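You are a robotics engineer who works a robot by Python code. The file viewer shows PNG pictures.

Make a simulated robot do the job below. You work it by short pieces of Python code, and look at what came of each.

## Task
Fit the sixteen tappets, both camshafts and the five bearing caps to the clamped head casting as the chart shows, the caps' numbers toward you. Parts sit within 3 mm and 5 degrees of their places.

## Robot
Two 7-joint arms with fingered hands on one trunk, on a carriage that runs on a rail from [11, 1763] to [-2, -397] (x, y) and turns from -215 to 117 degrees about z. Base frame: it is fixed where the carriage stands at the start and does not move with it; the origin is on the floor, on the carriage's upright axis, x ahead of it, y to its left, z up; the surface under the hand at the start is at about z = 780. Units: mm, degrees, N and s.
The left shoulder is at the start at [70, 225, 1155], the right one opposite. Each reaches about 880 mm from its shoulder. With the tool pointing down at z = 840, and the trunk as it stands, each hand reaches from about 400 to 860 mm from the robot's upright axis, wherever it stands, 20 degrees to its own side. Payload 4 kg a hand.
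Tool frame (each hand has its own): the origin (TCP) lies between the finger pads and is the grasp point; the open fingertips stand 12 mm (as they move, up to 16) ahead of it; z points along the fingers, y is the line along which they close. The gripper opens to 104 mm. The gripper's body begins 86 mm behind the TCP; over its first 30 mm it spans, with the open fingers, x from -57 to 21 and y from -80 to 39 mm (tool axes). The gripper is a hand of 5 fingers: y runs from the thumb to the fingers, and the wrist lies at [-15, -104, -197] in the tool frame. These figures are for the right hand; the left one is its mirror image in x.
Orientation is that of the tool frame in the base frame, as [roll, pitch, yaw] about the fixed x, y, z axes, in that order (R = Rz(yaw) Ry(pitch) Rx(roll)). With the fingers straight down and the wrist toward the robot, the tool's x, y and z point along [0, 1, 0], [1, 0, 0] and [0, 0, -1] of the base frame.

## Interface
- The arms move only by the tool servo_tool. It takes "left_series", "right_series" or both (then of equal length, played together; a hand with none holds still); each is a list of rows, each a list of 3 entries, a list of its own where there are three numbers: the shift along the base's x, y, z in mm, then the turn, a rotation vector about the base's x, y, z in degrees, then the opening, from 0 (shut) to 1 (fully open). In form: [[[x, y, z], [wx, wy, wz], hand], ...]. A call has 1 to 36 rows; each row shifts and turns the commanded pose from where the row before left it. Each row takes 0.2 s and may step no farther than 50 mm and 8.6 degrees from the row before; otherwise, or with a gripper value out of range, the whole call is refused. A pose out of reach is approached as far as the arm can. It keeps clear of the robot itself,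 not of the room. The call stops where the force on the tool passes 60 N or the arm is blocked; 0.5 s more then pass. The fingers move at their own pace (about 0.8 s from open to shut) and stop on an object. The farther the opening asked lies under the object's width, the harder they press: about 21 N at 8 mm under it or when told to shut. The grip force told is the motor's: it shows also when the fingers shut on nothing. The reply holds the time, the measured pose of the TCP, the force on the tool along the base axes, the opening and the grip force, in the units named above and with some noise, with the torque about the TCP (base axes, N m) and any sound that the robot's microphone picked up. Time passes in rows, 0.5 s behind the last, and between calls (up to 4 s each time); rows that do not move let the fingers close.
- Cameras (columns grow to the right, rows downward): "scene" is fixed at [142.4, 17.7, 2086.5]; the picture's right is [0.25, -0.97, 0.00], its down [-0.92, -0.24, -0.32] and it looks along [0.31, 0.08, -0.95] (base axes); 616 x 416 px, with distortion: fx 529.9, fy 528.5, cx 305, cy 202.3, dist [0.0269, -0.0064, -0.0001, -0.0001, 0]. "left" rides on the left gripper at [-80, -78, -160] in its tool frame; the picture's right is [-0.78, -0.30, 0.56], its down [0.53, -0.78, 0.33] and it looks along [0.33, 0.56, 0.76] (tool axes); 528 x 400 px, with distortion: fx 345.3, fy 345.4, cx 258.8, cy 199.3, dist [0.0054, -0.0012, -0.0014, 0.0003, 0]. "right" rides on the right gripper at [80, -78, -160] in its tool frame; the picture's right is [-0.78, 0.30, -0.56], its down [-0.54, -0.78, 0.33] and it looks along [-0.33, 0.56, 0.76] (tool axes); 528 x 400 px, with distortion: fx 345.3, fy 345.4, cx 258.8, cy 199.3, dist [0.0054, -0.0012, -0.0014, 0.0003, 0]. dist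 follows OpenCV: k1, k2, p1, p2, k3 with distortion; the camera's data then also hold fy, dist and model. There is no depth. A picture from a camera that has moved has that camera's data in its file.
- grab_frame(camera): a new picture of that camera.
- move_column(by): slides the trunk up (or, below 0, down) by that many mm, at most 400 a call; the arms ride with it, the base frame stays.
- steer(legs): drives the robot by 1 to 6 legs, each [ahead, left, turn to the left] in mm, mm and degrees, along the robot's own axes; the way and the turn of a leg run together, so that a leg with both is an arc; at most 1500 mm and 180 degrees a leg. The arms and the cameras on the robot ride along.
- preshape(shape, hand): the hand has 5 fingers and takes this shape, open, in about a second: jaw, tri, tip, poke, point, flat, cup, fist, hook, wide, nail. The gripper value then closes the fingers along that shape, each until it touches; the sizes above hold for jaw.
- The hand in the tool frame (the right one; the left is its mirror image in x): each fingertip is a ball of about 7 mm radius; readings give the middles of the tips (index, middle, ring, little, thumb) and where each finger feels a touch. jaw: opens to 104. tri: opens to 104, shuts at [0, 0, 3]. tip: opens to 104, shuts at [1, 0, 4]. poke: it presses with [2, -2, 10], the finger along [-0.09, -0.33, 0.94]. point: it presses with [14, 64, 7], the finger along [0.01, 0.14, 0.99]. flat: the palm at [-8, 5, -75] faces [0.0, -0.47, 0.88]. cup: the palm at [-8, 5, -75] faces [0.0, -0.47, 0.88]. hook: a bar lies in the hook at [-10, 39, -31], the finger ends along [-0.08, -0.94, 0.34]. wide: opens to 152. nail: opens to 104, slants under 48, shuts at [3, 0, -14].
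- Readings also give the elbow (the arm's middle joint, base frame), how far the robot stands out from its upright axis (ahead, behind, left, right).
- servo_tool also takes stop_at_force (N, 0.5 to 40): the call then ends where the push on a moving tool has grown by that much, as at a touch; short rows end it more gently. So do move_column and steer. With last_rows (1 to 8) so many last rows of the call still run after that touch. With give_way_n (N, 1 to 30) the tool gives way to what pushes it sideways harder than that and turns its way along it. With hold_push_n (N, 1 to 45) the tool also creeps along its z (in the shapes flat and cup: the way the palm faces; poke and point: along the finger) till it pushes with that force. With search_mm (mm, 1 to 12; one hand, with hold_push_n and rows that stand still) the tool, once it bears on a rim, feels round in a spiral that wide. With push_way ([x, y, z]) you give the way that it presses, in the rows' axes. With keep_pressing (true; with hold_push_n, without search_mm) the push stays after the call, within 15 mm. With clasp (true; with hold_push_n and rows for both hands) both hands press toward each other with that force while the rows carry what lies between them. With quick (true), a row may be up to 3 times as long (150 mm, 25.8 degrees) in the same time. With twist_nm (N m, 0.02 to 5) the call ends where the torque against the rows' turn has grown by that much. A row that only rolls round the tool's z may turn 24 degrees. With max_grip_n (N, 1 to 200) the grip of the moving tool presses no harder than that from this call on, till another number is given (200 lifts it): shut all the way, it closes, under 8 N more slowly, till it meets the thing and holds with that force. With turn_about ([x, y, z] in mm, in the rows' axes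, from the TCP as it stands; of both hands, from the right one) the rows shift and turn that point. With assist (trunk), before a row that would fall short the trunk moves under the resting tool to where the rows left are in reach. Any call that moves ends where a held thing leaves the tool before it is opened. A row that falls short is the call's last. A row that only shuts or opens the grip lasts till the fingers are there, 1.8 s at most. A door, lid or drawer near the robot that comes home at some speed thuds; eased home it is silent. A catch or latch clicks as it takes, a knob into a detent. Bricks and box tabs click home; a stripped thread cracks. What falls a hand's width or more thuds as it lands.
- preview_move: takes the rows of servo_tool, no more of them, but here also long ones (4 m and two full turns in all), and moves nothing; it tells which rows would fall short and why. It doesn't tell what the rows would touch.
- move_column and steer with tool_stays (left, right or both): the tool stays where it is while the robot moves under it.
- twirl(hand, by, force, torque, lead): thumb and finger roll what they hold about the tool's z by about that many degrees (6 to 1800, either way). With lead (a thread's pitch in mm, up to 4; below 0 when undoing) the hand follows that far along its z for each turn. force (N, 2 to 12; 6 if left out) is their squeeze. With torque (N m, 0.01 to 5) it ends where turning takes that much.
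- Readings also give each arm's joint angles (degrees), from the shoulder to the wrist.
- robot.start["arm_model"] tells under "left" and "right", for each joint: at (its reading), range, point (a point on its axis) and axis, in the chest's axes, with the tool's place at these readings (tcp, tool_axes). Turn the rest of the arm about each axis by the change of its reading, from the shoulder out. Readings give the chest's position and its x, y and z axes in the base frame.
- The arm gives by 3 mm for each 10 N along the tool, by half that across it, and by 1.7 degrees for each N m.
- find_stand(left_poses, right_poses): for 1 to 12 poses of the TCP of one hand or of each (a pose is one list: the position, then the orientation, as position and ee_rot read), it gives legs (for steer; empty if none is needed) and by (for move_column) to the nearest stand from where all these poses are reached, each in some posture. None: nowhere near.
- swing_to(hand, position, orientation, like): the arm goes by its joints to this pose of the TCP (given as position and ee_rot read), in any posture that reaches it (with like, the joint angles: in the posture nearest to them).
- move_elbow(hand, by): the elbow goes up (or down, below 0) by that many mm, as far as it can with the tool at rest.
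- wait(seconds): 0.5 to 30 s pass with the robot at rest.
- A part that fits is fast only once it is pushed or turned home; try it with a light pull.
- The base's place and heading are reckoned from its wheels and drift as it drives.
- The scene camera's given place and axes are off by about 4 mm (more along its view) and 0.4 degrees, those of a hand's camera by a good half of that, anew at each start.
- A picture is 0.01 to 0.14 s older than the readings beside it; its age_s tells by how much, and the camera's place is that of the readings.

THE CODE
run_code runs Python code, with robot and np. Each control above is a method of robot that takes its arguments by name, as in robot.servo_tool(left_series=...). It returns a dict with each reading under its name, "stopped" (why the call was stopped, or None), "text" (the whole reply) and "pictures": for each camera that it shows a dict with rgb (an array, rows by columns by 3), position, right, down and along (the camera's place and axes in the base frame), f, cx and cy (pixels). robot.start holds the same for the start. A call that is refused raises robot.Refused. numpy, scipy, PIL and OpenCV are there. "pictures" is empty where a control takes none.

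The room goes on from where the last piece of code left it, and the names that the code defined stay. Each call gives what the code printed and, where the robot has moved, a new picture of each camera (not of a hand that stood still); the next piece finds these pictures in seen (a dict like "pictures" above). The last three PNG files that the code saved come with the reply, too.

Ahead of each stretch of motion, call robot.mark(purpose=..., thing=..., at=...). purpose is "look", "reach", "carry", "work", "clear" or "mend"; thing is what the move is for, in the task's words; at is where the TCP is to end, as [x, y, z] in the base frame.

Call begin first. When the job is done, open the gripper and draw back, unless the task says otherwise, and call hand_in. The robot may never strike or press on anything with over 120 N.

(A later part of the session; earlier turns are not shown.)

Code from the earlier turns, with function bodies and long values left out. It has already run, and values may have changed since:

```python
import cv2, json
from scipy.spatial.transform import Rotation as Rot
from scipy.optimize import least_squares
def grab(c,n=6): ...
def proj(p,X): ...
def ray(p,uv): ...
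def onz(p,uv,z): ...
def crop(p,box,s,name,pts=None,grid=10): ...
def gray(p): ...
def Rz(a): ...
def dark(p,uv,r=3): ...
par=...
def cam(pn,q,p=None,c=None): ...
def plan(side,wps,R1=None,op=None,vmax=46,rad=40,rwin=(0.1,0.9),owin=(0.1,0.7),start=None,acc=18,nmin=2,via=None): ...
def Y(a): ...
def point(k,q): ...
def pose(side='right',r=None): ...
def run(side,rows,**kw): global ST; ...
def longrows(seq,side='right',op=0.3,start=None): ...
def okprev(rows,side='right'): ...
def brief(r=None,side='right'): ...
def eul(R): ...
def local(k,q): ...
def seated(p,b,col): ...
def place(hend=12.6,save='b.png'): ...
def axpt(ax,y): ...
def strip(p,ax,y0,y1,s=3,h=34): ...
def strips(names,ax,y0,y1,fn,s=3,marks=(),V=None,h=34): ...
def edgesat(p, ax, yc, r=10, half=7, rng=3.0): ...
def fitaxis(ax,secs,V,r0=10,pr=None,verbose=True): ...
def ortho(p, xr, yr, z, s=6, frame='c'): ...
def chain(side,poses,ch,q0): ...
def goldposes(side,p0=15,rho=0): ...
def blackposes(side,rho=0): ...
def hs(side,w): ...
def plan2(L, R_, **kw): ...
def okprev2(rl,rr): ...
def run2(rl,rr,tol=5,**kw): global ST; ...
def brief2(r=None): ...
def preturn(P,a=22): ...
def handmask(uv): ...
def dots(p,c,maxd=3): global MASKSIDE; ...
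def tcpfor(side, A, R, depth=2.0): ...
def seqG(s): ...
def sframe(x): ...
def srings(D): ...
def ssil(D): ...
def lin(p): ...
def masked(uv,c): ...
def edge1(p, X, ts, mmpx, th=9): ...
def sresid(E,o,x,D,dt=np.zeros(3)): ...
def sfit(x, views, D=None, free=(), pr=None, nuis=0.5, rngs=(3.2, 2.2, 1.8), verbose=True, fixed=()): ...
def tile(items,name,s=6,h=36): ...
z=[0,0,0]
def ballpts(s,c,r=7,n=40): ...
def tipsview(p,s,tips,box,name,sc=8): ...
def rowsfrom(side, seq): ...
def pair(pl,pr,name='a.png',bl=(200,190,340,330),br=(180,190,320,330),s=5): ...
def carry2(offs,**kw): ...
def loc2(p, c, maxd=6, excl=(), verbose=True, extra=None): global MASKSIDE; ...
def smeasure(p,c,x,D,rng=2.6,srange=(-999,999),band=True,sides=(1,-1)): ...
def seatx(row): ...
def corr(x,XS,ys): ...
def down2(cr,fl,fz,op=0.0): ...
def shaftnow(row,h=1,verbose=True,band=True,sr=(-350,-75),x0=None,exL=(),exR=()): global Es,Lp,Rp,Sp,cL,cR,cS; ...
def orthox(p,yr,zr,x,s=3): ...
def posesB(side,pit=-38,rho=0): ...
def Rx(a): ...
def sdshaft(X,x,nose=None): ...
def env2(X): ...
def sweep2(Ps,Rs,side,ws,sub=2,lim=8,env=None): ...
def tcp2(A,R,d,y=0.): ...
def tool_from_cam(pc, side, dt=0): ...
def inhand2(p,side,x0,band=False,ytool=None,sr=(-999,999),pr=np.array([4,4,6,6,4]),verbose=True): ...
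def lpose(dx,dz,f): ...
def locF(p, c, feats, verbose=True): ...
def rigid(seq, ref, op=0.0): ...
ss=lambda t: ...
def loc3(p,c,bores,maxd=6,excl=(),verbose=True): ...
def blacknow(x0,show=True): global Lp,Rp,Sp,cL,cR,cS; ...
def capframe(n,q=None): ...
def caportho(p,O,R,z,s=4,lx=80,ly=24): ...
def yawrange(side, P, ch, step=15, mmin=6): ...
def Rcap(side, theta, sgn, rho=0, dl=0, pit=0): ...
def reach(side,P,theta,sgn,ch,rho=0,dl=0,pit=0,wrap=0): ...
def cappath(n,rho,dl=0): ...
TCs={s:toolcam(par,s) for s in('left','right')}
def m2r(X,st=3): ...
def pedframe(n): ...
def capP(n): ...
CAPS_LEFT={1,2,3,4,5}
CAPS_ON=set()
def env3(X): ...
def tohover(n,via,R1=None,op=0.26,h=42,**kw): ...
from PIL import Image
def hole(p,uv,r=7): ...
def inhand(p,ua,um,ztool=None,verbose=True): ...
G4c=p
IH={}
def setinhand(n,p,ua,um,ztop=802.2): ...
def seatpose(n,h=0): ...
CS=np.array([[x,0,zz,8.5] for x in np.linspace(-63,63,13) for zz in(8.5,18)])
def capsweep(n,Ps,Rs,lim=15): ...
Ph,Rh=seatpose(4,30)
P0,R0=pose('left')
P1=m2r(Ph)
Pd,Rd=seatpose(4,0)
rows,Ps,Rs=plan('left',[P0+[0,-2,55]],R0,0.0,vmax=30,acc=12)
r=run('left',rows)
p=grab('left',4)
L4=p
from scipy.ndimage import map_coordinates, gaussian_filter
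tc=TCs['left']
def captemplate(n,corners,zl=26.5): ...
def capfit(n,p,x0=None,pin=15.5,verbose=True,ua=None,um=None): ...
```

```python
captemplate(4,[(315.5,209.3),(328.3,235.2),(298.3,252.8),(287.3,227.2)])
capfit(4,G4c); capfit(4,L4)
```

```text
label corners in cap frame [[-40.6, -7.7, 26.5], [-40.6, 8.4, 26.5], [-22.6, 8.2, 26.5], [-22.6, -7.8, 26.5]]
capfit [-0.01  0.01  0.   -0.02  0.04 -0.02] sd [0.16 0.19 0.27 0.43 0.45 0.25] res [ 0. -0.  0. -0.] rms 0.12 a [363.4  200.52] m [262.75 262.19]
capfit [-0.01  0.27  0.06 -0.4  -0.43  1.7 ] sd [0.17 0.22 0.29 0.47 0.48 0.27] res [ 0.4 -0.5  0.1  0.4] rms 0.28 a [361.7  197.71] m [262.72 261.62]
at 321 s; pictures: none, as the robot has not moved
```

```python
Ph,Rh=seatpose(4,30); print(Ph,eul(Rh))
P0,R0=pose('left'); Rh4=Rz(par['cyaw']+7.1)@R0
P1=m2r(Ph)
rows,Ps,Rs=plan('left',[np.array([625,560,1012.]),np.array([P1[0],P1[1]+25,1012]),P1],Rh4,0.0,vmax=46,rad=60,acc=12,rwin=(0.05,0.7))
print(len(rows),capsweep(4,Ps,Rs),sweep2(Ps,Rs,'left',12,env=env3))
if okprev(rows,'left'):
    r=run('left',rows); brief(r,'left'); print(r['left_fingertips'])
    CAPS_LEFT.discard(4)
    H4=grab('left',8); S4=grab('scene',8); capfit(4,H4,IH[4]['x'])
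    Image.fromarray(cv2.resize(H4['rgb'],None,fx=2,fy=2,interpolation=cv2.INTER_CUBIC)).save('a.png')
```

```text
[680.59989695  23.22644264 979.64346849] [179.99, 0.41, -2.72]
19 {} {}
stop None | t 325.2 P [678.6, 24.1, 979.4] [179.7, 0.2, -2.4] F [0.6, -0.3, -1.0] w 8.6 g 11.9
   * left_touch [[-1.0, 6.5, 4.1], None, None, None, [-0.7, -10.3, 2.7]]
[[-0.7, 11.3, 4.2], [8.1, -2.0, -58.6], [25.3, -5.5, -65.0], [38.0, -4.8, -70.7], [1.4, -14.7, 3.3]]
capfit [ 1.12 -0.13  0.34  0.08 -1.55 -2.74] sd [0.18 0.23 0.33 0.49 0.52 0.27] res [-0.2 -0.   0.1  0.9] rms 0.29 a [365.91 207.97] m [261.75 262.82]
at 325 s; pictures: scene, left, a.png
```

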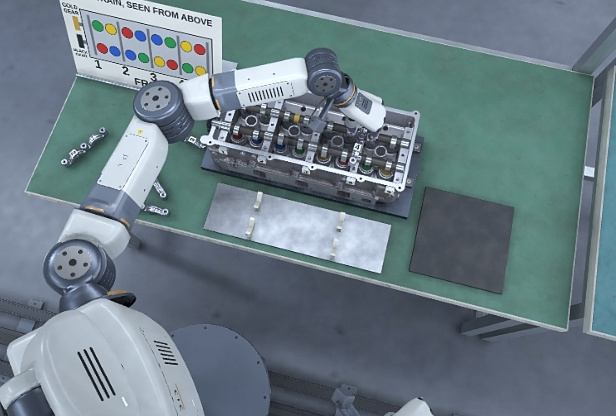

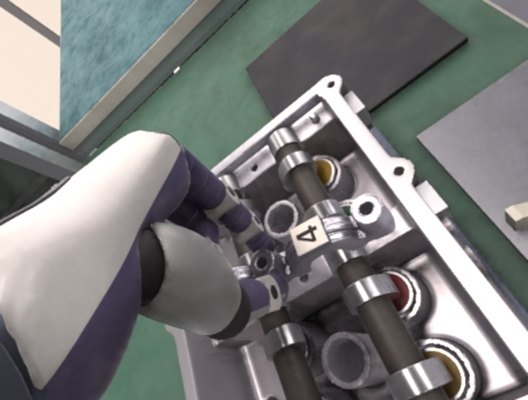

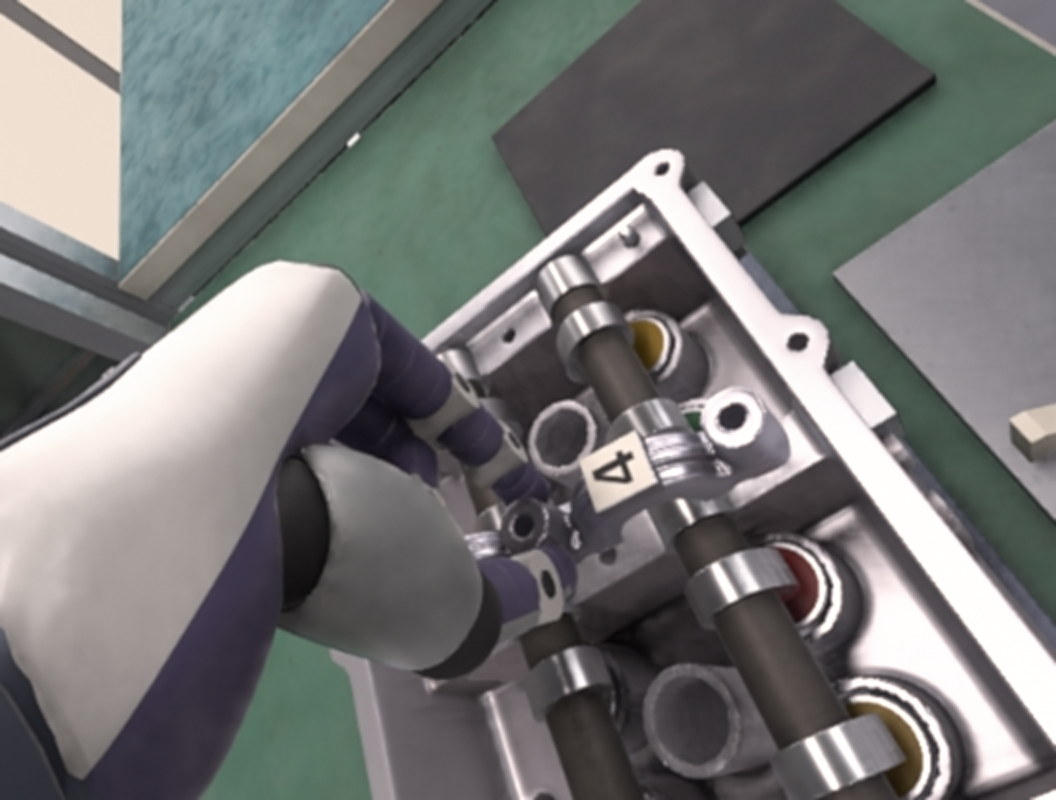

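```python
def capstate(n,p,excl=(),draw='a.png',extra=None):
    d,Pt_,Rt_,D=loc2(p,'L',6,excl,extra=extra); Pt,Rt=tool_from_cam(d,'left'); ih=IH[n]
    O=Pt+Rt@ih['O']; Rw=Rt@ih['R']; Op,Rp=pedframe(n)
    e=(O-Op)@Rp; w=np.degrees(Rot.from_matrix(Rp.T@Rw).as_rotvec())
    ends=np.array([(O+Rw@[x,0,0]-Op)@Rp-[x,0,0] for x in(-63,63)])
    print('cap base vs seat',e.round(2),'rot',w.round(2),'a',ends[0].round(1),'b',ends[1].round(1))
    if draw:
        s=4; x0,y0=220,60; im=cv2.resize(np.ascontiguousarray(p['rgb'][y0:y0+270,x0:x0+260]),None,fx=s,fy=s,interpolation=cv2.INTER_CUBIC)
        def dot(X,c):
            for u,v in proj(d,np.array(X,float).reshape(-1,3)):
                if abs(u)<2e3 and abs(v)<2e3: cv2.circle(im,(int((u-x0+.5)*s),int((v-y0+.5)*s)),1,c,-1)
        t=np.linspace(0,2*np.pi,24,endpoint=False); ring=np.c_[np.cos(t),np.sin(t),0*t]
        for k in range(1,6):
            Ok,Rk=pedframe(k); dot(Ok,(255,0,255)); dot(Ok+Rk@[-63,0,6],(255,0,0)); dot(Ok+Rk@[-63,0,0],(255,0,255))
        for k in D: dot(point(k,par),(255,0,255))
        dot(O+(ring*8.5+[-63,0,0])@Rw.T,(0,255,255)); dot(O+(ring*8.5+[-63,0,21.7])@Rw.T,(0,255,0))
        Image.fromarray(im).save(draw)
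    return dict(d=d,Pt=Pt,Rt=Rt,O=O,R=Rw,e=e,w=w,ends=ends)
cs=capstate(4,H4)
crop(S4,(330,105,400,175),12,'b.png')
```

```text
loc L [ 0.4   0.19 -0.39  0.02  0.02  0.01] ['P5', 'F4', 'F5'] [0.1, 0.3, -0.1, -0.0, 0.1, -0.2]
cap base vs seat [ 0.44  1.1  28.65] rot [ 0.14 -1.44 -4.35] a [ 0.6  5.9 27.1] b [ 0.2 -3.7 30.2]
at 325 s; pictures: a.png, b.png
```

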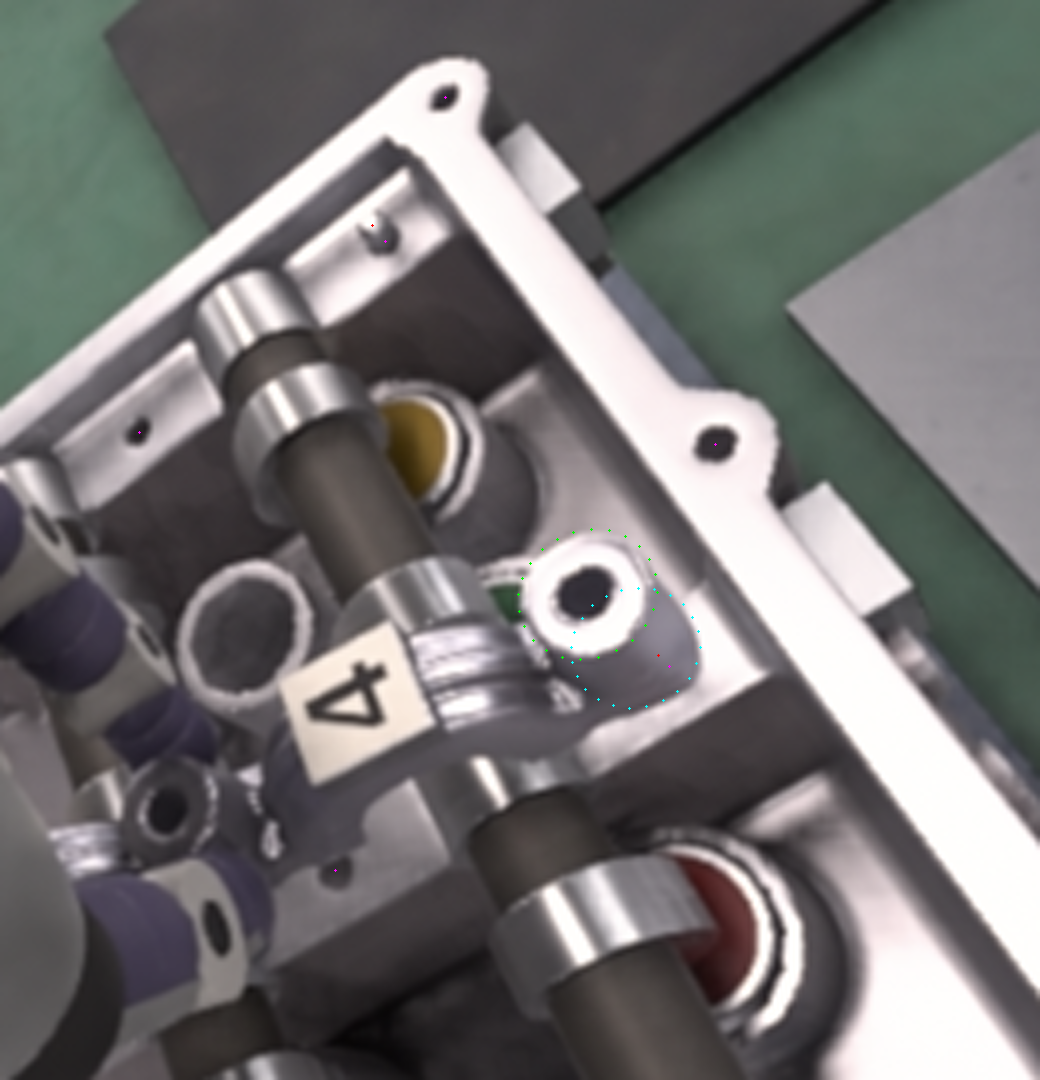

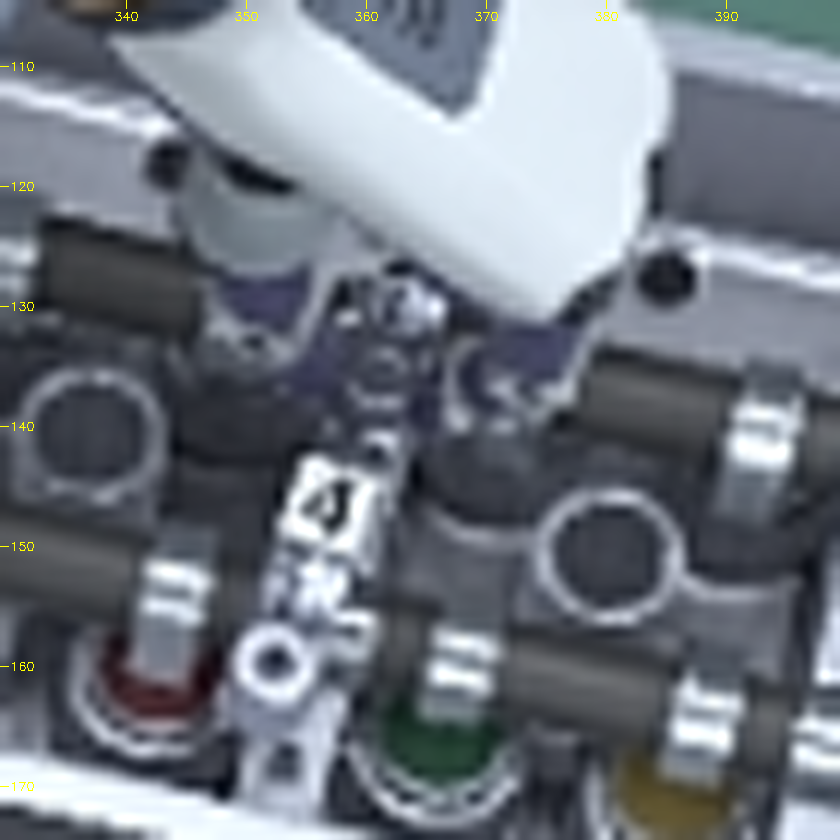

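```python
def scenecheck(S,cs,n,keys=('F2','F3','F4','F5')):
    sc=cam(None,par,S,'S'); S['g']=gray(S); offs=[]
    for k in keys:
        u=proj(sc,point(k,par)[None])[0]; o=dark(S,u,2)-u; offs.append(o)
    off=np.median(offs,0); print('dot offs',np.round(offs,2).tolist())
    A=cs['O']+cs['R']@[-63,0,21.7]; u=proj(sc,A[None])[0]+off; ua=dark(S,u,2)
    Xs=onz(sc,(ua-off)[None],A[2])[0]; print('scene: a-hole pred',u.round(2),'seen',ua.round(2),'mm diff',(Xs-A).round(2))
    # triangulate with the hand camera
    d=cs['d']; r1=A-d['position']; r1/=np.linalg.norm(r1); r2=ray(sc,(ua-off)[None])[0]; r2/=np.linalg.norm(r2)
    t=np.linalg.lstsq(np.c_[r1,-r2],sc['position']-d['position'],rcond=None)[0]; X1=d['position']+t[0]*r1; X2=sc['position']+t[1]*r2
    print('  triangulated minus fit',(X1-A).round(2),'gap',(X2-X1).round(2))
scenecheck(S4,cs,4)
```

```text
dot offs [[0.05, 0.08], [0.06, 0.04], [0.13, 0.08], [0.0, -0.01]]
scene: a-hole pred [352.62 159.87] seen [352.45 159.58] mm diff [0.6  0.52 0.  ]
  triangulated minus fit [-0.11  0.61  1.25] gap [ 0.14 -0.1   0.06]
at 325 s; pictures: none, as the robot has not moved
```

```python
def corrmove(n,cs,h,w=None,e=None,nrows=3,op=0.0):
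    # move so that the cap base is h above the seat, square
    Op,Rp=pedframe(n); w=cs['w'] if w is None else np.array(w,float); e=cs['e'] if e is None else np.array(e,float)
    dR=Rp@Rot.from_rotvec(-np.radians(w)).as_matrix()@Rp.T
    O=Op+Rp@e; Pn=Op+[0,0,h]+dR@(cs['Pt']-cs['O']); dP=Pn-(cs['Pt']-cs['O']+O)
    P0,R0=pose('left'); rows,Ps,Rs=plan('left',[P0+dP],dR@R0,op,vmax=15,acc=8,nmin=nrows,rwin=(0,.7))
    print('dP',dP.round(2)); return rows
rows=corrmove(4,cs,10,w=[0,-0.8,-4.65])
r=run('left',rows); brief(r,'left'); print(r['left_fingertips'])
H4b=grab('left',8); S4b=grab('scene',8); capfit(4,H4b,IH[4]['x'],ua=(366,208)); cs=capstate(4,H4b,excl=('P4',)); scenecheck(S4b,cs,4)
```

```text
dP [ -0.02  -1.15 -18.64]
stop None | t 326.2 P [680.3, 23.0, 959.5] [179.6, 0.7, 2.0] F [0.0, 0.2, -1.2] w 8.7 g 12.7
   * left_touch [[-0.8, 6.0, 4.2], None, None, None, [-1.2, -9.7, 3.2]]
[[-0.9, 10.0, 3.2], [8.1, -2.0, -58.6], [25.3, -5.5, -65.0], [38.0, -4.8, -70.7], [-0.7, -15.0, 3.8]]
capfit [ 0.11 -0.35  0.23  0.47 -0.77  0.86] sd [0.17 0.23 0.33 0.48 0.52 0.28] res [-0.  -0.1  2.8 -1.6] rms 0.45 a [363.43 200.32] m [261.7  263.56]
loc L [-0.6  -0.88  0.67  0.    0.04  0.03] ['P5', 'F4', 'F5'] [0.1, 0.3, -0.1, -0.1, 0.0, -0.2]
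cap base vs seat [-0.39  0.54 10.91] rot [0.44 0.   3.81] a [-0.3 -3.6 10.9] b [-0.5  4.7 10.9]
dot offs [[0.06, 0.07], [0.07, 0.05], [0.13, 0.08], [-0.0, -0.01]]
scene: a-hole pred [356.13 163.73] seen [355.99 163.73] mm diff [-0.09  0.32 -0.  ]
  triangulated minus fit [-0.04  0.2   0.41] gap [-0.19  0.12 -0.08]
at 326 s; pictures: scene, left, a.png
```

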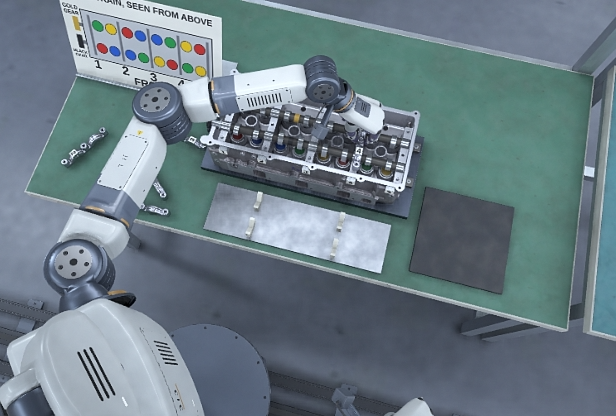

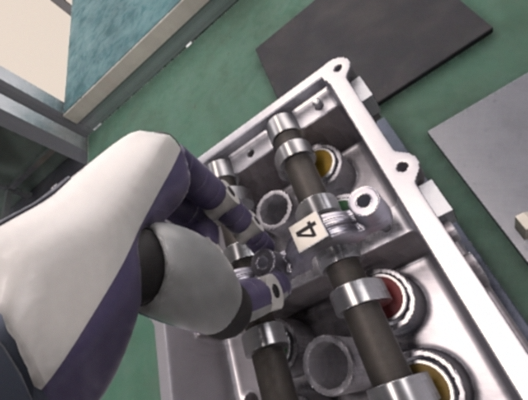

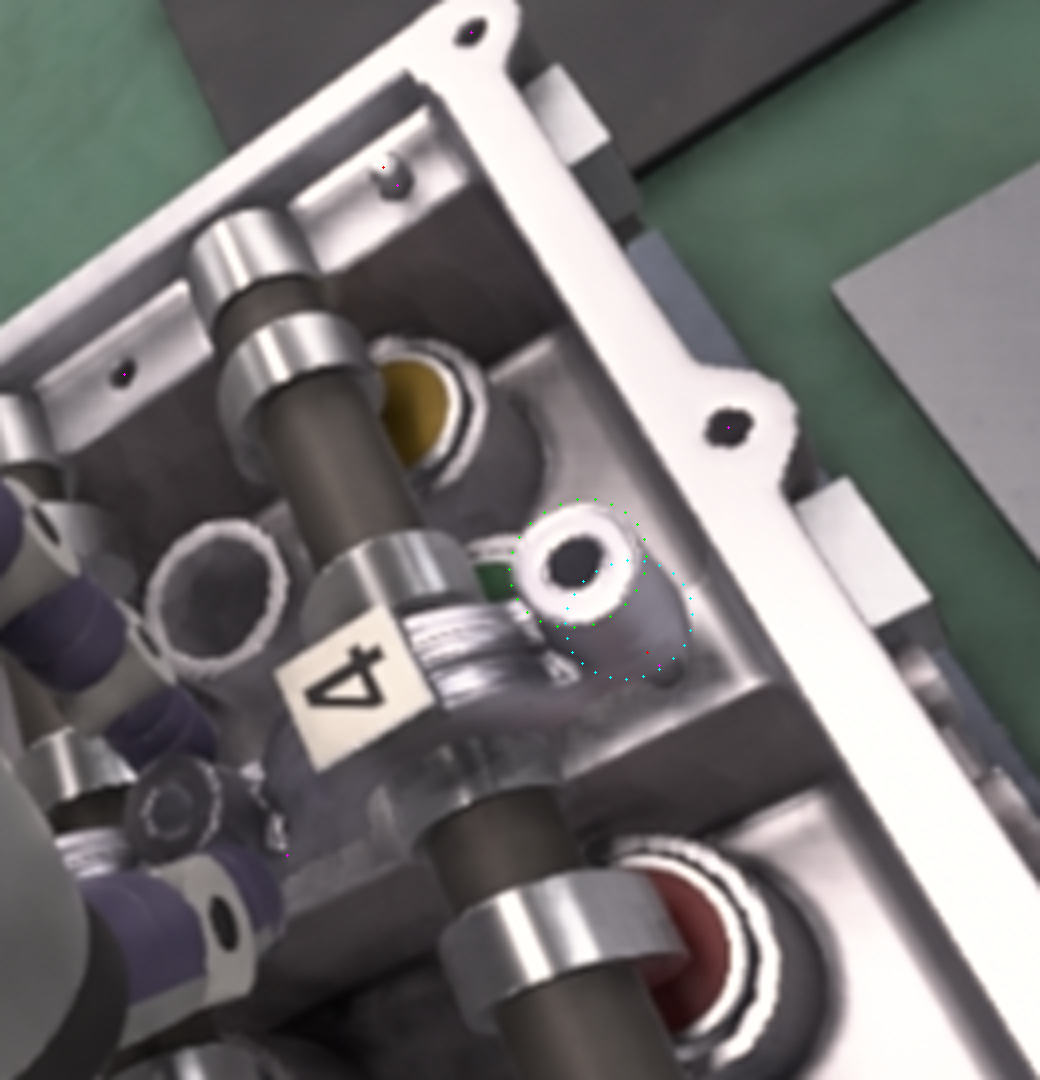

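```python
rows=corrmove(4,cs,7.8,w=[0,0.1,3.75])
r=run('left',rows); brief(r,'left'); print(r['left_fingertips'])
H4c=grab('left',8); S4c=grab('scene',8); capfit(4,H4c,IH[4]['x'],ua=(363,200)); cs=capstate(4,H4c,excl=('P4',)); scenecheck(S4c,cs,4)
```

```text
dP [ 0.21 -0.58 -3.11]
stop None | t 327.0 P [679.7, 22.9, 957.1] [179.5, 0.8, -1.4] F [-0.3, -0.4, -1.2] w 8.7 g 12.3
   * left_touch [[-1.1, 6.4, 4.1], None, None, None, [-1.2, -10.1, 3.0]]
[[-0.9, 10.0, 3.2], [8.1, -2.0, -58.6], [25.3, -5.5, -65.0], [38.0, -4.8, -70.7], [-0.7, -15.0, 3.8]]
capfit [ 0.27 -0.41  0.3   0.84 -1.18  1.11] sd [0.18 0.25 0.35 0.49 0.52 0.28] res [-0.4  0.3  1.4 -2. ] rms 0.36 a [363.39 200.33] m [262.31 263.96]
loc L [ 0.52 -1.39  0.57  0.    0.02  0.01] ['P5', 'F4', 'F5'] [0.0, 0.1, -0.2, -0.0, 0.1, -0.1]
cap base vs seat [-0.03  0.88  7.12] rot [ 0.8  -0.28  0.67] a [-0.   0.1  6.8] b [-0.   1.6  7.4]
dot offs [[0.07, 0.07], [0.06, 0.05], [0.12, 0.08], [-0.0, -0.01]]
scene: a-hole pred [354.42 163.99] seen [354.2  163.99] mm diff [-0.14  0.5   0.  ]
  triangulated minus fit [-0.05  0.3   0.59] gap [-0.29  0.19 -0.12]
at 327 s; pictures: scene, left, a.png
```

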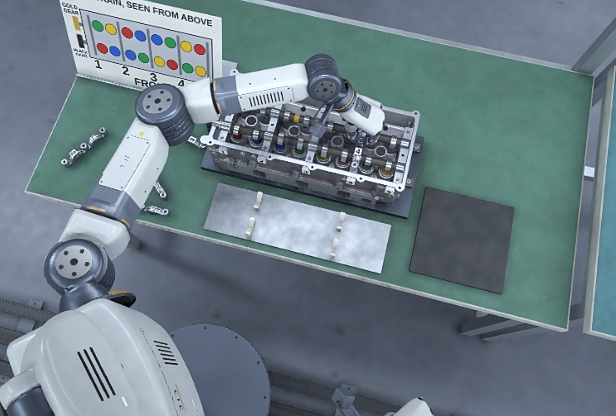

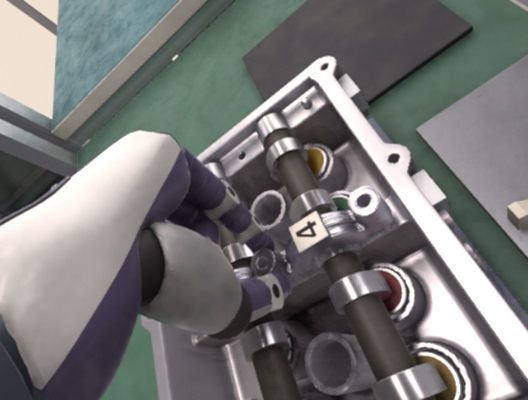

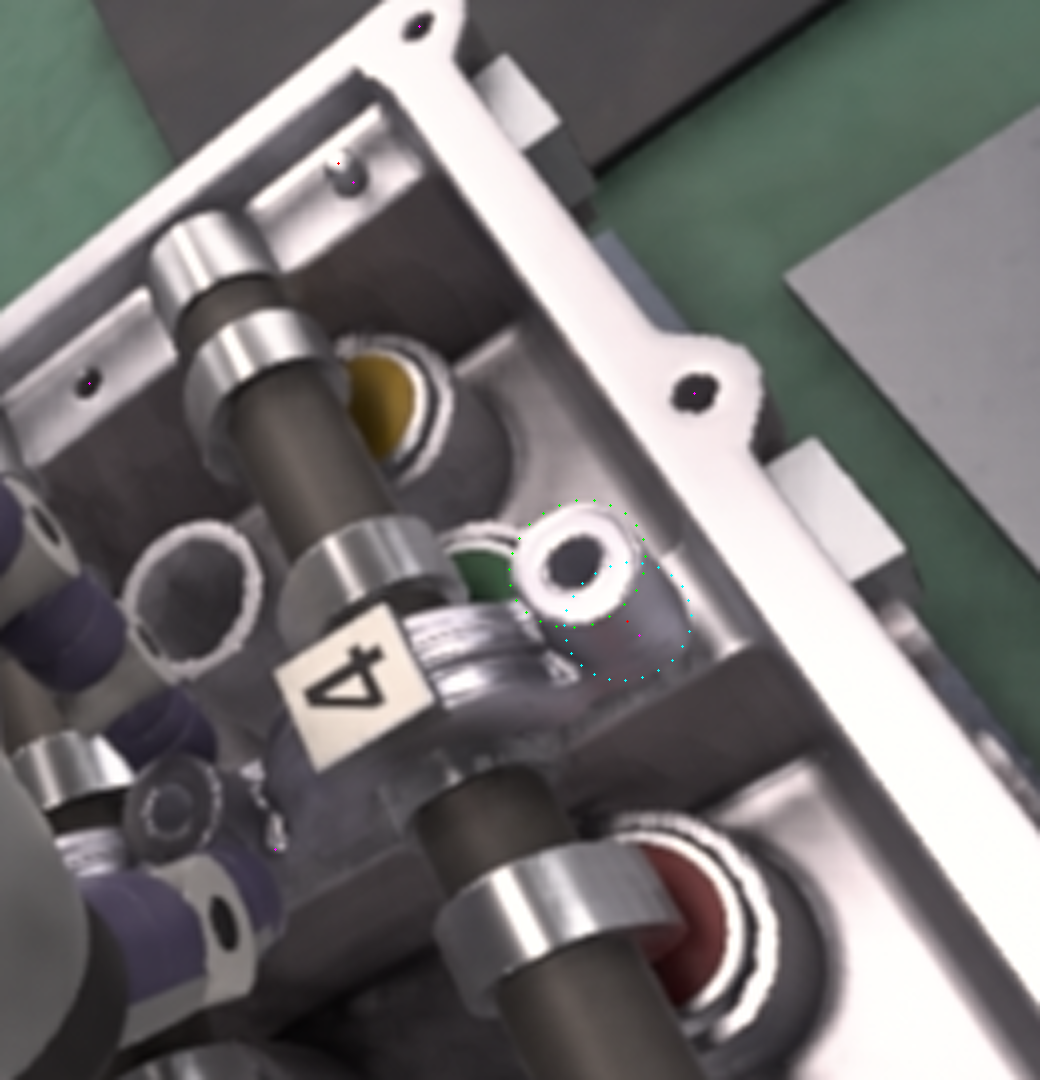

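```python
rows=[[[0,-0.8,-0.3],[0,0.1,-0.45],0.0],[[0,0,-0.7],z,0.0]]+[[[0,0,-1.5],z,0.0]]*6
r=run('left',rows,stop_at_force=4); brief(r,'left'); print(r['left_fingertips'],r['left_ft_torque'])
H4d=grab('left',8); S4d=grab('scene',8); capfit(4,H4d,IH[4]['x'],ua=(363,200)); cs=capstate(4,H4d,excl=('P4',)); scenecheck(S4d,cs,4)
```

```text
resync [-2.2 -2.8  4.6]
stop stopped in row 7 (left hand): the force on the tool changed by as much as was asked; the commanded pose now lies on the row's line, as far along as the tool got | t 329.0 P [679.0, 20.2, 952.5] [179.5, 0.7, -2.0] F [-0.8, -0.6, 0.6] w 8.7 g 11.9
   * left_touch [[-0.4, 6.4, 4.2], None, None, None, [0.0, -10.2, 3.2]]
   * stopped in row 7 (left hand) the force on the tool changed by as much as was asked; the commanded pose now lies on the row's line, as far along as the tool got
[[-0.8, 10.8, 3.8], [8.1, -2.0, -58.6], [25.3, -5.5, -65.0], [38.0, -4.8, -70.7], [0.4, -15.2, 2.9]] [0.01, 0.02, 0.04]
capfit [ 0.49 -0.17  0.14  0.57 -3.48 -0.48] sd [0.16 0.22 0.31 0.46 0.53 0.27] res [-0.1  0.1  2.  -3.6] rms 0.43 a [366.21 204.44] m [261.76 264.28]
loc L [-0.54 -0.74  0.25  0.01  0.03  0.02] ['P5', 'F4', 'F5'] [0.1, 0.2, -0.1, -0.1, 0.0, -0.1]
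cap base vs seat [ 0.48 -1.29  2.98] rot [ 0.45 -2.66 -1.46] a [0.6 0.3 0.1] b [ 0.4 -2.9  5.9]
dot offs [[0.06, 0.08], [0.06, 0.05], [0.13, 0.08], [0.0, -0.01]]
scene: a-hole pred [353.99 165.2 ] seen [353.71 165.29] mm diff [-0.4   0.57 -0.  ]
  triangulated minus fit [-0.04  0.24  0.49] gap [-0.48  0.33 -0.2 ]
at 329 s; pictures: scene, left, a.png
```

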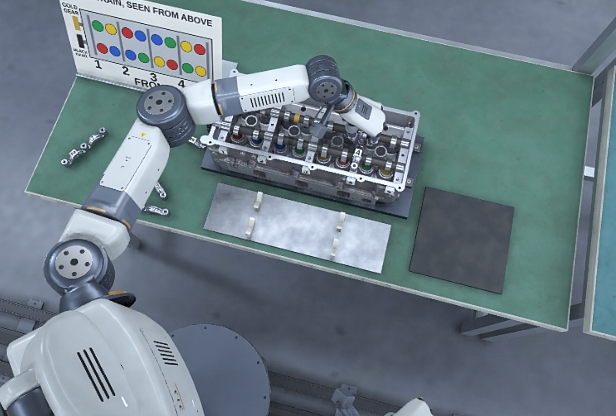

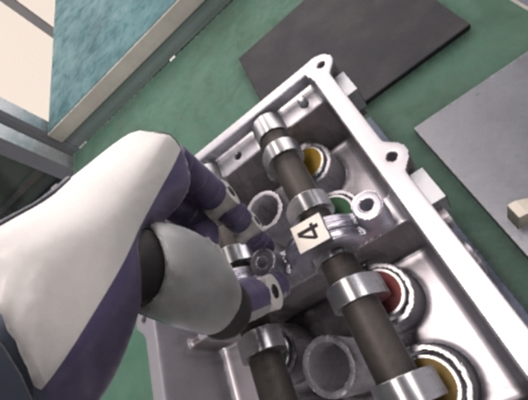

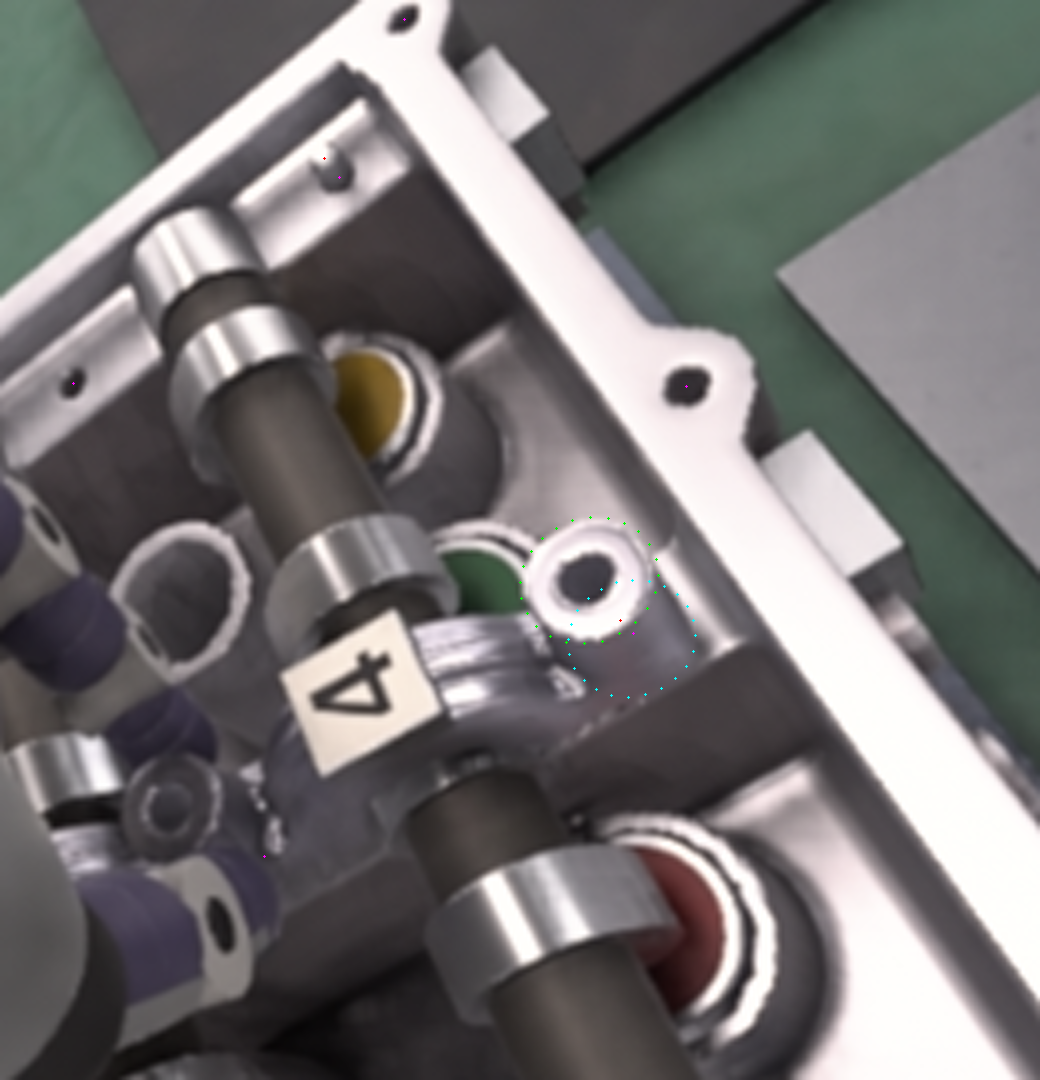

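```python
robot.mark(purpose='work',thing='bearing cap 4',at=m2r(seatpose(4)[0]).round(1).tolist())
Pprev=cs['Pt'].copy()
rows=[[[0,0.55,0],[0,0,0.5],0.0]]*3+[[z,z,0.0]]*4
r=run('left',rows,hold_push_n=3); brief(r,'left'); print(r['left_fingertips'],r['left_ft_torque'])
H4e=grab('left',8); S4e=grab('scene',8); capfit(4,H4e,IH[4]['x'],ua=(364,202)); cs=capstate(4,H4e,excl=('P4',)); scenecheck(S4e,cs,4); print(cs['Pt']-Pprev)
```

```text
resync [ 1.9  2.5 -3.5]
stop None | t 330.7 P [680.9, 24.4, 949.0] [179.5, 0.7, -0.7] F [0.2, 0.5, 2.2] w 8.7 g 12.1
   * left_mean force [-0.14, 0.03, 0.11]
   * left_touch [[0.1, 6.1, 3.8], None, None, None, [0.8, -10.5, 3.0]]
   * right_mean force [0.34, 0.2, 0.02]
[[-1.2, 9.6, 3.3], [8.1, -2.0, -58.6], [25.3, -5.5, -65.0], [38.0, -4.8, -70.7], [0.4, -15.2, 2.9]] [0.0, 0.05, 0.01]
capfit [ 0.4  -0.32  0.14  0.33 -0.33  0.5 ] sd [0.19 0.23 0.31 0.46 0.54 0.29] res [-0.4  0.4  1.9 -1.2] rms 0.39 a [362.93 200.75] m [261.58 263.63]
loc L [-0.68 -0.08  0.3   0.01  0.04  0.04] ['P5', 'F4', 'F5'] [0.1, 0.5, -0.0, -0.1, -0.0, -0.2]
cap base vs seat [ 0.43  1.16 -0.67] rot [0.24 0.33 0.58] a [ 0.4  0.5 -0.3] b [ 0.4  1.8 -1. ]
dot offs [[0.06, 0.07], [0.06, 0.05], [0.13, 0.08], [-0.0, -0.01]]
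scene: a-hole pred [353.97 164.83] seen [353.74 164.86] mm diff [-0.2   0.49  0.  ]
  triangulated minus fit [-0.05  0.28  0.56] gap [-0.32  0.21 -0.13]
[ 0.90381446  2.33890147 -3.62508796]
at 331 s; pictures: scene, left, a.png
```

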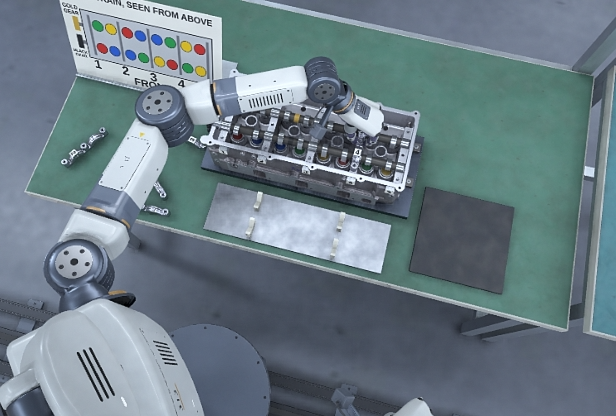

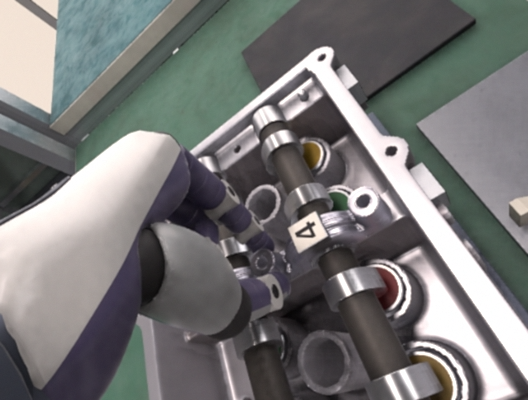

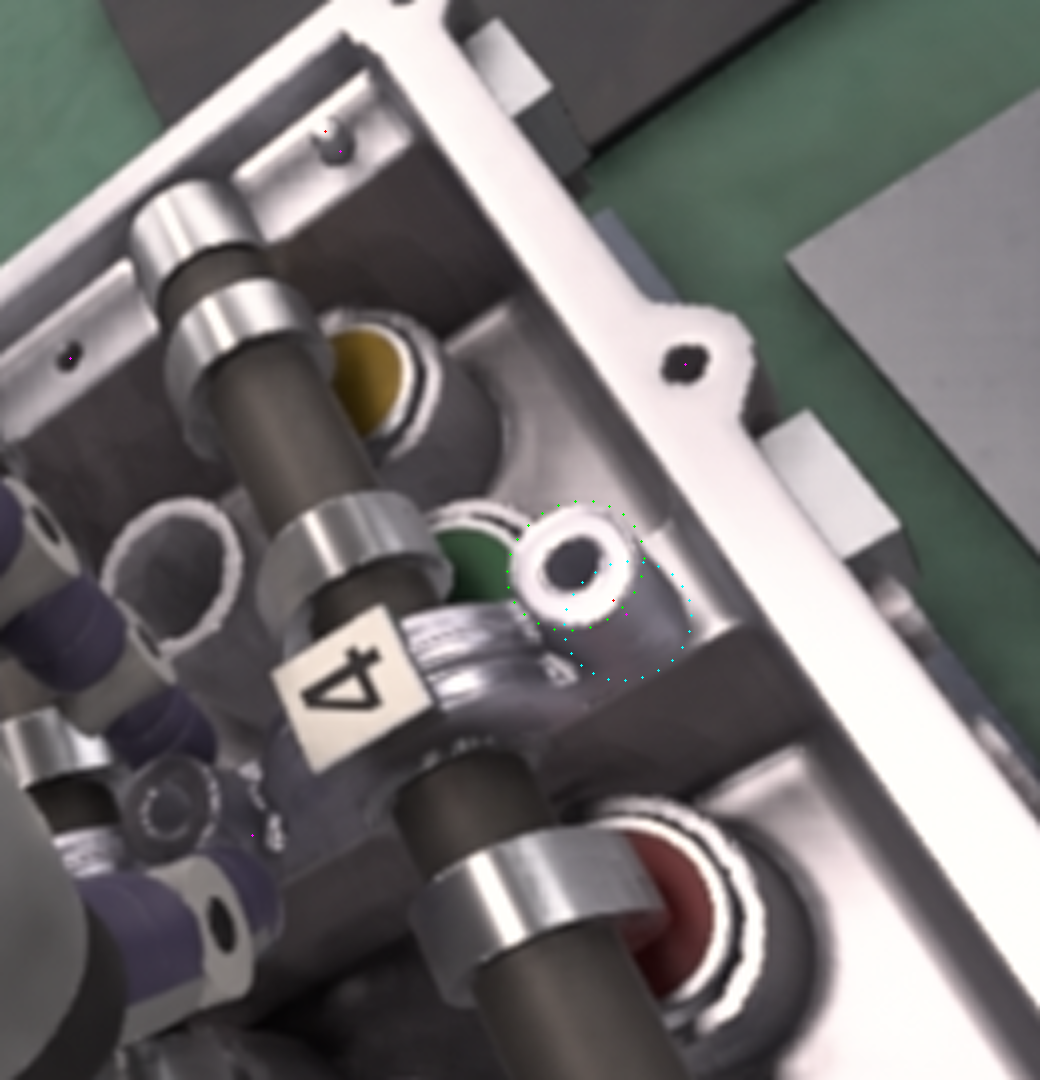

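```python
Pprev=cs['Pt'].copy()
r=run('left',[[z,z,0.0]]*4,hold_push_n=9); brief(r,'left'); print(r['left_fingertips'],r['left_ft_torque'])
H4f=grab('left',8); capfit(4,H4f,IH[4]['x'],ua=(364,202)); cs=capstate(4,H4f,excl=('P4',),draw=None); print(cs['Pt']-Pprev); print(r['text'][-300:])
```

```text
resync [-0.6 -1.  -0.7]
stop None | t 331.7 P [680.3, 23.4, 948.3] [179.5, 0.7, -0.8] F [0.8, 0.2, 7.1] w 8.7 g 12.4
   * left_mean force [0.84, 0.93, 5.5]
   * left_touch [[-1.0, 6.1, 4.4], None, None, None, [0.5, -9.9, 3.5]]
   * right_mean force [0.04, -0.35, -0.15]
[[-1.2, 9.6, 3.3], [8.1, -2.0, -58.6], [25.3, -5.5, -65.0], [38.0, -4.8, -70.7], [0.4, -15.2, 2.9]] [-0.02, -0.01, 0.02]
capfit [ 0.72 -0.08 -0.28  0.27 -0.24  0.38] sd [0.21 0.23 0.33 0.46 0.59 0.3 ] res [-0.7  0.8  2.2 -2.2] rms 0.39 a [361.97 200.5 ] m [260.4  263.89]
loc L [ 0.28 -1.41 -0.12  0.02  0.04  0.02] ['P5', 'F4', 'F5'] [0.3, 0.1, -0.2, -0.0, -0.0, -0.1]
cap base vs seat [ 0.19  1.04 -1.09] rot [0.05 0.44 0.6 ] a [ 0.2  0.4 -0.6] b [ 0.2  1.7 -1.6]
[-0.5318982   0.18525027 -0.83586648]
 a turn about the tool's z of: [40.0, -160.0]
trunk travel left (down, up): [-670.0, 270.0]
robot x, y, heading: [2.2, 336.7, -47.2]
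stands out: [787.0, 1292.0, 1210.0, 742.0]
chest position: [0.8, 339.5, 1175.0]
chest axes: [[0.675, -0.7378, 0.0009], [0.7378, 0.675, 0.0002], [-0.0007, 0.0006, 1.0]]
at 332 s; pictures: scene
```

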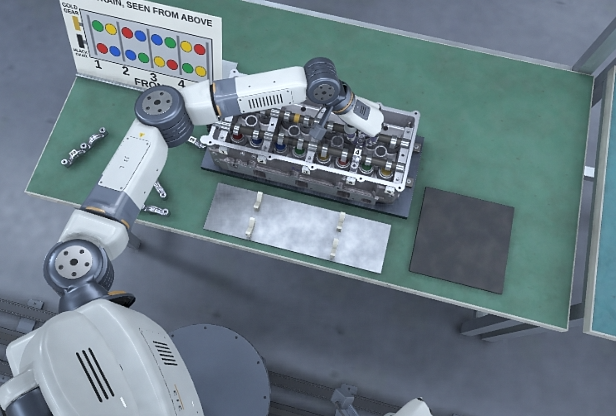

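```python
CAPS_ON.add(4)
def pickpose(n,zt=799.8,dyaw=0):
    X=m2r([par[f'c{n}x'],par[f'c{n}y'],zt]); R_=Y(par[f'c{n}t']-90+dyaw); return X+R_@[0,0.9,0],R_
print(pickpose(4)[0], G4c['position'])
P0,R0=pose('left'); P2,R2=pickpose(2)
rel=[[z,z,0.24]]
rows,Ps,Rs=plan('left',[P0+[0,0,62],np.array([640,470,1010.]),P2+[0,0,110],P2],R2,0.26,vmax=46,rad=55,acc=14,rwin=(0.15,0.8),start=(P0,R0))
for r_ in rows: r_[2]=0.26
print(len(rows),sweep2(Ps,Rs,'left',28.4,env=env3),okprev(rel+rows,'left')); print(Ps.round())
```

```text
[603.32142201 634.35125468 799.8       ] [535.5 724.4 959.1]
23 {'table': (7.9, 22), 'cap2': (4.0, 22), 'cap4': (3.4, 0)} True
[[ 680.   23.  948.]
 [ 680.   23.  958.]
 [ 680.   26.  980.]
 [ 678.   49. 1005.]
 [ 674.   92. 1010.]
 [ 670.  136. 1010.]
 [ 666.  179. 1010.]
 [ 662.  223. 1010.]
 [ 658.  267. 1010.]
 [ 654.  310. 1010.]
 [ 650.  354. 1010.]
 [ 647.  398. 1010.]
 [ 642.  441. 1009.]
 [ 634.  484. 1002.]
 [ 623.  524.  989.]
 [ 611.  563.  974.]
 [ 598.  603.  959.]
 [ 586.  642.  944.]
 [ 574.  681.  929.]
 [ 563.  715.  904.]
 [ 559.  730.  864.]
 [ 559.  730.  829.]
 [ 559.  730.  808.]
 [ 559.  730.  800.]]
at 332 s; pictures: scene
```

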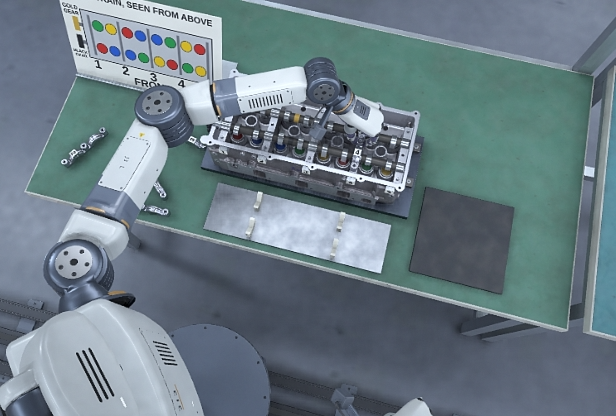

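```python
robot.mark(purpose='clear',thing='bearing cap 4',at=(P0+[0,0,50]).round(1).tolist())
r=run('left',rel)
robot.mark(purpose='reach',thing='bearing cap 2',at=P2.round(1).tolist())
r=run('left',rows); brief(r,'left'); print(r['left_fingertips'])
K2=grab('left',6); S=grab('scene',8)
pc=cam(None,par,K2,'L'); Pt,Rt=tool_from_cam(pc,'left'); K2['g']=gray(K2)
U=proj(pc,np.array([point('c2a',par),point('c2m',par)])); print(U.round(1))
a=dark(K2,dark(K2,U[0],9),9); m=dark(K2,dark(K2,U[1],5),5); A=onz(pc,np.array([a,m]),802.2); print(a,m,((A-Pt)@Rt).round(1),np.linalg.norm(A[1]-A[0]))
crop(S,(330,105,400,175),12,'b.png')
```

```text
resync [ 1.1  2.4 -5.6]
stop None | t 339.0 P [559.6, 732.4, 794.2] [179.7, 0.1, -29.6] F [1.1, -0.5, 0.2] w 27.7 g 0.1
[[-0.2, 21.8, 3.6], [8.5, -3.9, -48.0], [25.0, -6.2, -56.5], [35.9, -8.3, -61.7], [0.2, -21.4, 2.9]]
[[353.3 194.8]
 [253.6 256.8]]
[350.60497007 192.31297042] [251.72349991 254.46482894] [[-60.9   4.1  -7.2]
 [  2.4   3.7  -7.2]] 63.258422172384485
at 339 s; pictures: scene, left, b.png
```

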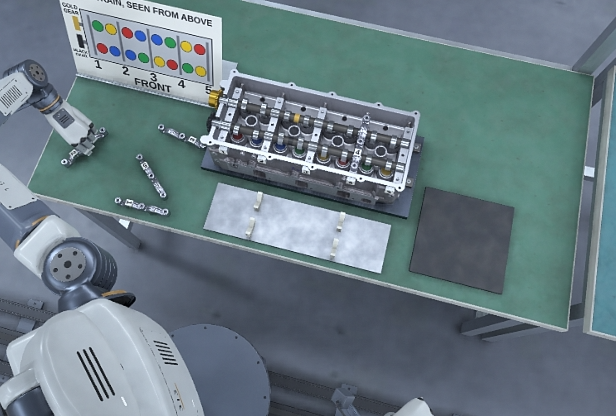

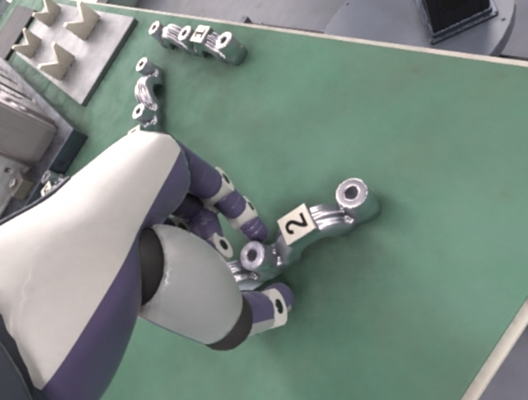

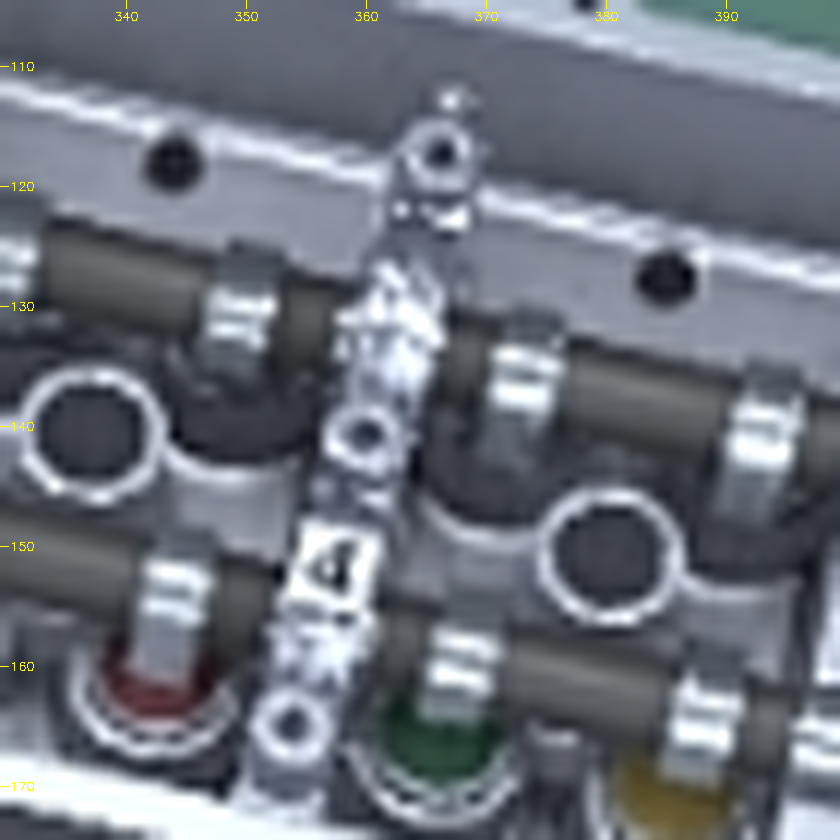

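```python
def capcheck(S,n,keys=('F1','F2','F3','F4','F5','B2','B3','B4','B5')):
    sc=cam(None,par,S,'S'); S['g']=gray(S); offs=[]
    for k in keys:
        u=proj(sc,point(k,par)[None])[0]; offs.append(dark(S,u,2)-u)
    off=np.median(offs,0); Op,Rp=pedframe(n); out=[]
    for x in(-63.1,0,63.1):
        X=Op+Rp@[x,0,21.7]; u=proj(sc,X[None])[0]+off; ua=dark(S,dark(S,u,2),2); out.append((onz(sc,(ua-off)[None],X[2])[0]-X)[:2])
    print('cap',n,'holes off (x,y) a/m/b',np.round(out,1).tolist())
capcheck(S,4)
P0,R0=pose('left'); P1=P0+R0@[2.7,4.4,0]+[0,0,4.3]
rows,Ps,Rs=plan('left',[P1],R0,0.26,vmax=20,acc=8); rows+=[[z,z,0.0]]+[[z,z,0.0]]*2
r=run('left',rows,max_grip_n=10); brief(r,'left'); print(r['left_fingertips'])
```

```text
cap 4 holes off (x,y) a/m/b [[0.2, 0.7], [0.3, 0.2], [-0.2, -1.0]]
stop None | t 341.6 P [559.1, 726.7, 800.0] [179.7, 0.1, -29.6] F [1.1, -0.2, 0.5] w 10.6 g 10.1
   * left_mean force [-0.1, 0.38, 0.04]
   * left_touch [[-1.8, 7.5, 3.7], None, None, None, [0.1, -9.5, 3.3]]
   * right_mean force [0.09, -0.18, 0.31]
[[-0.3, 10.8, 4.1], [8.7, -3.2, -55.2], [25.4, -7.2, -63.6], [36.4, -7.1, -68.1], [0.2, -14.4, 3.6]]
at 342 s; pictures: scene, left
```

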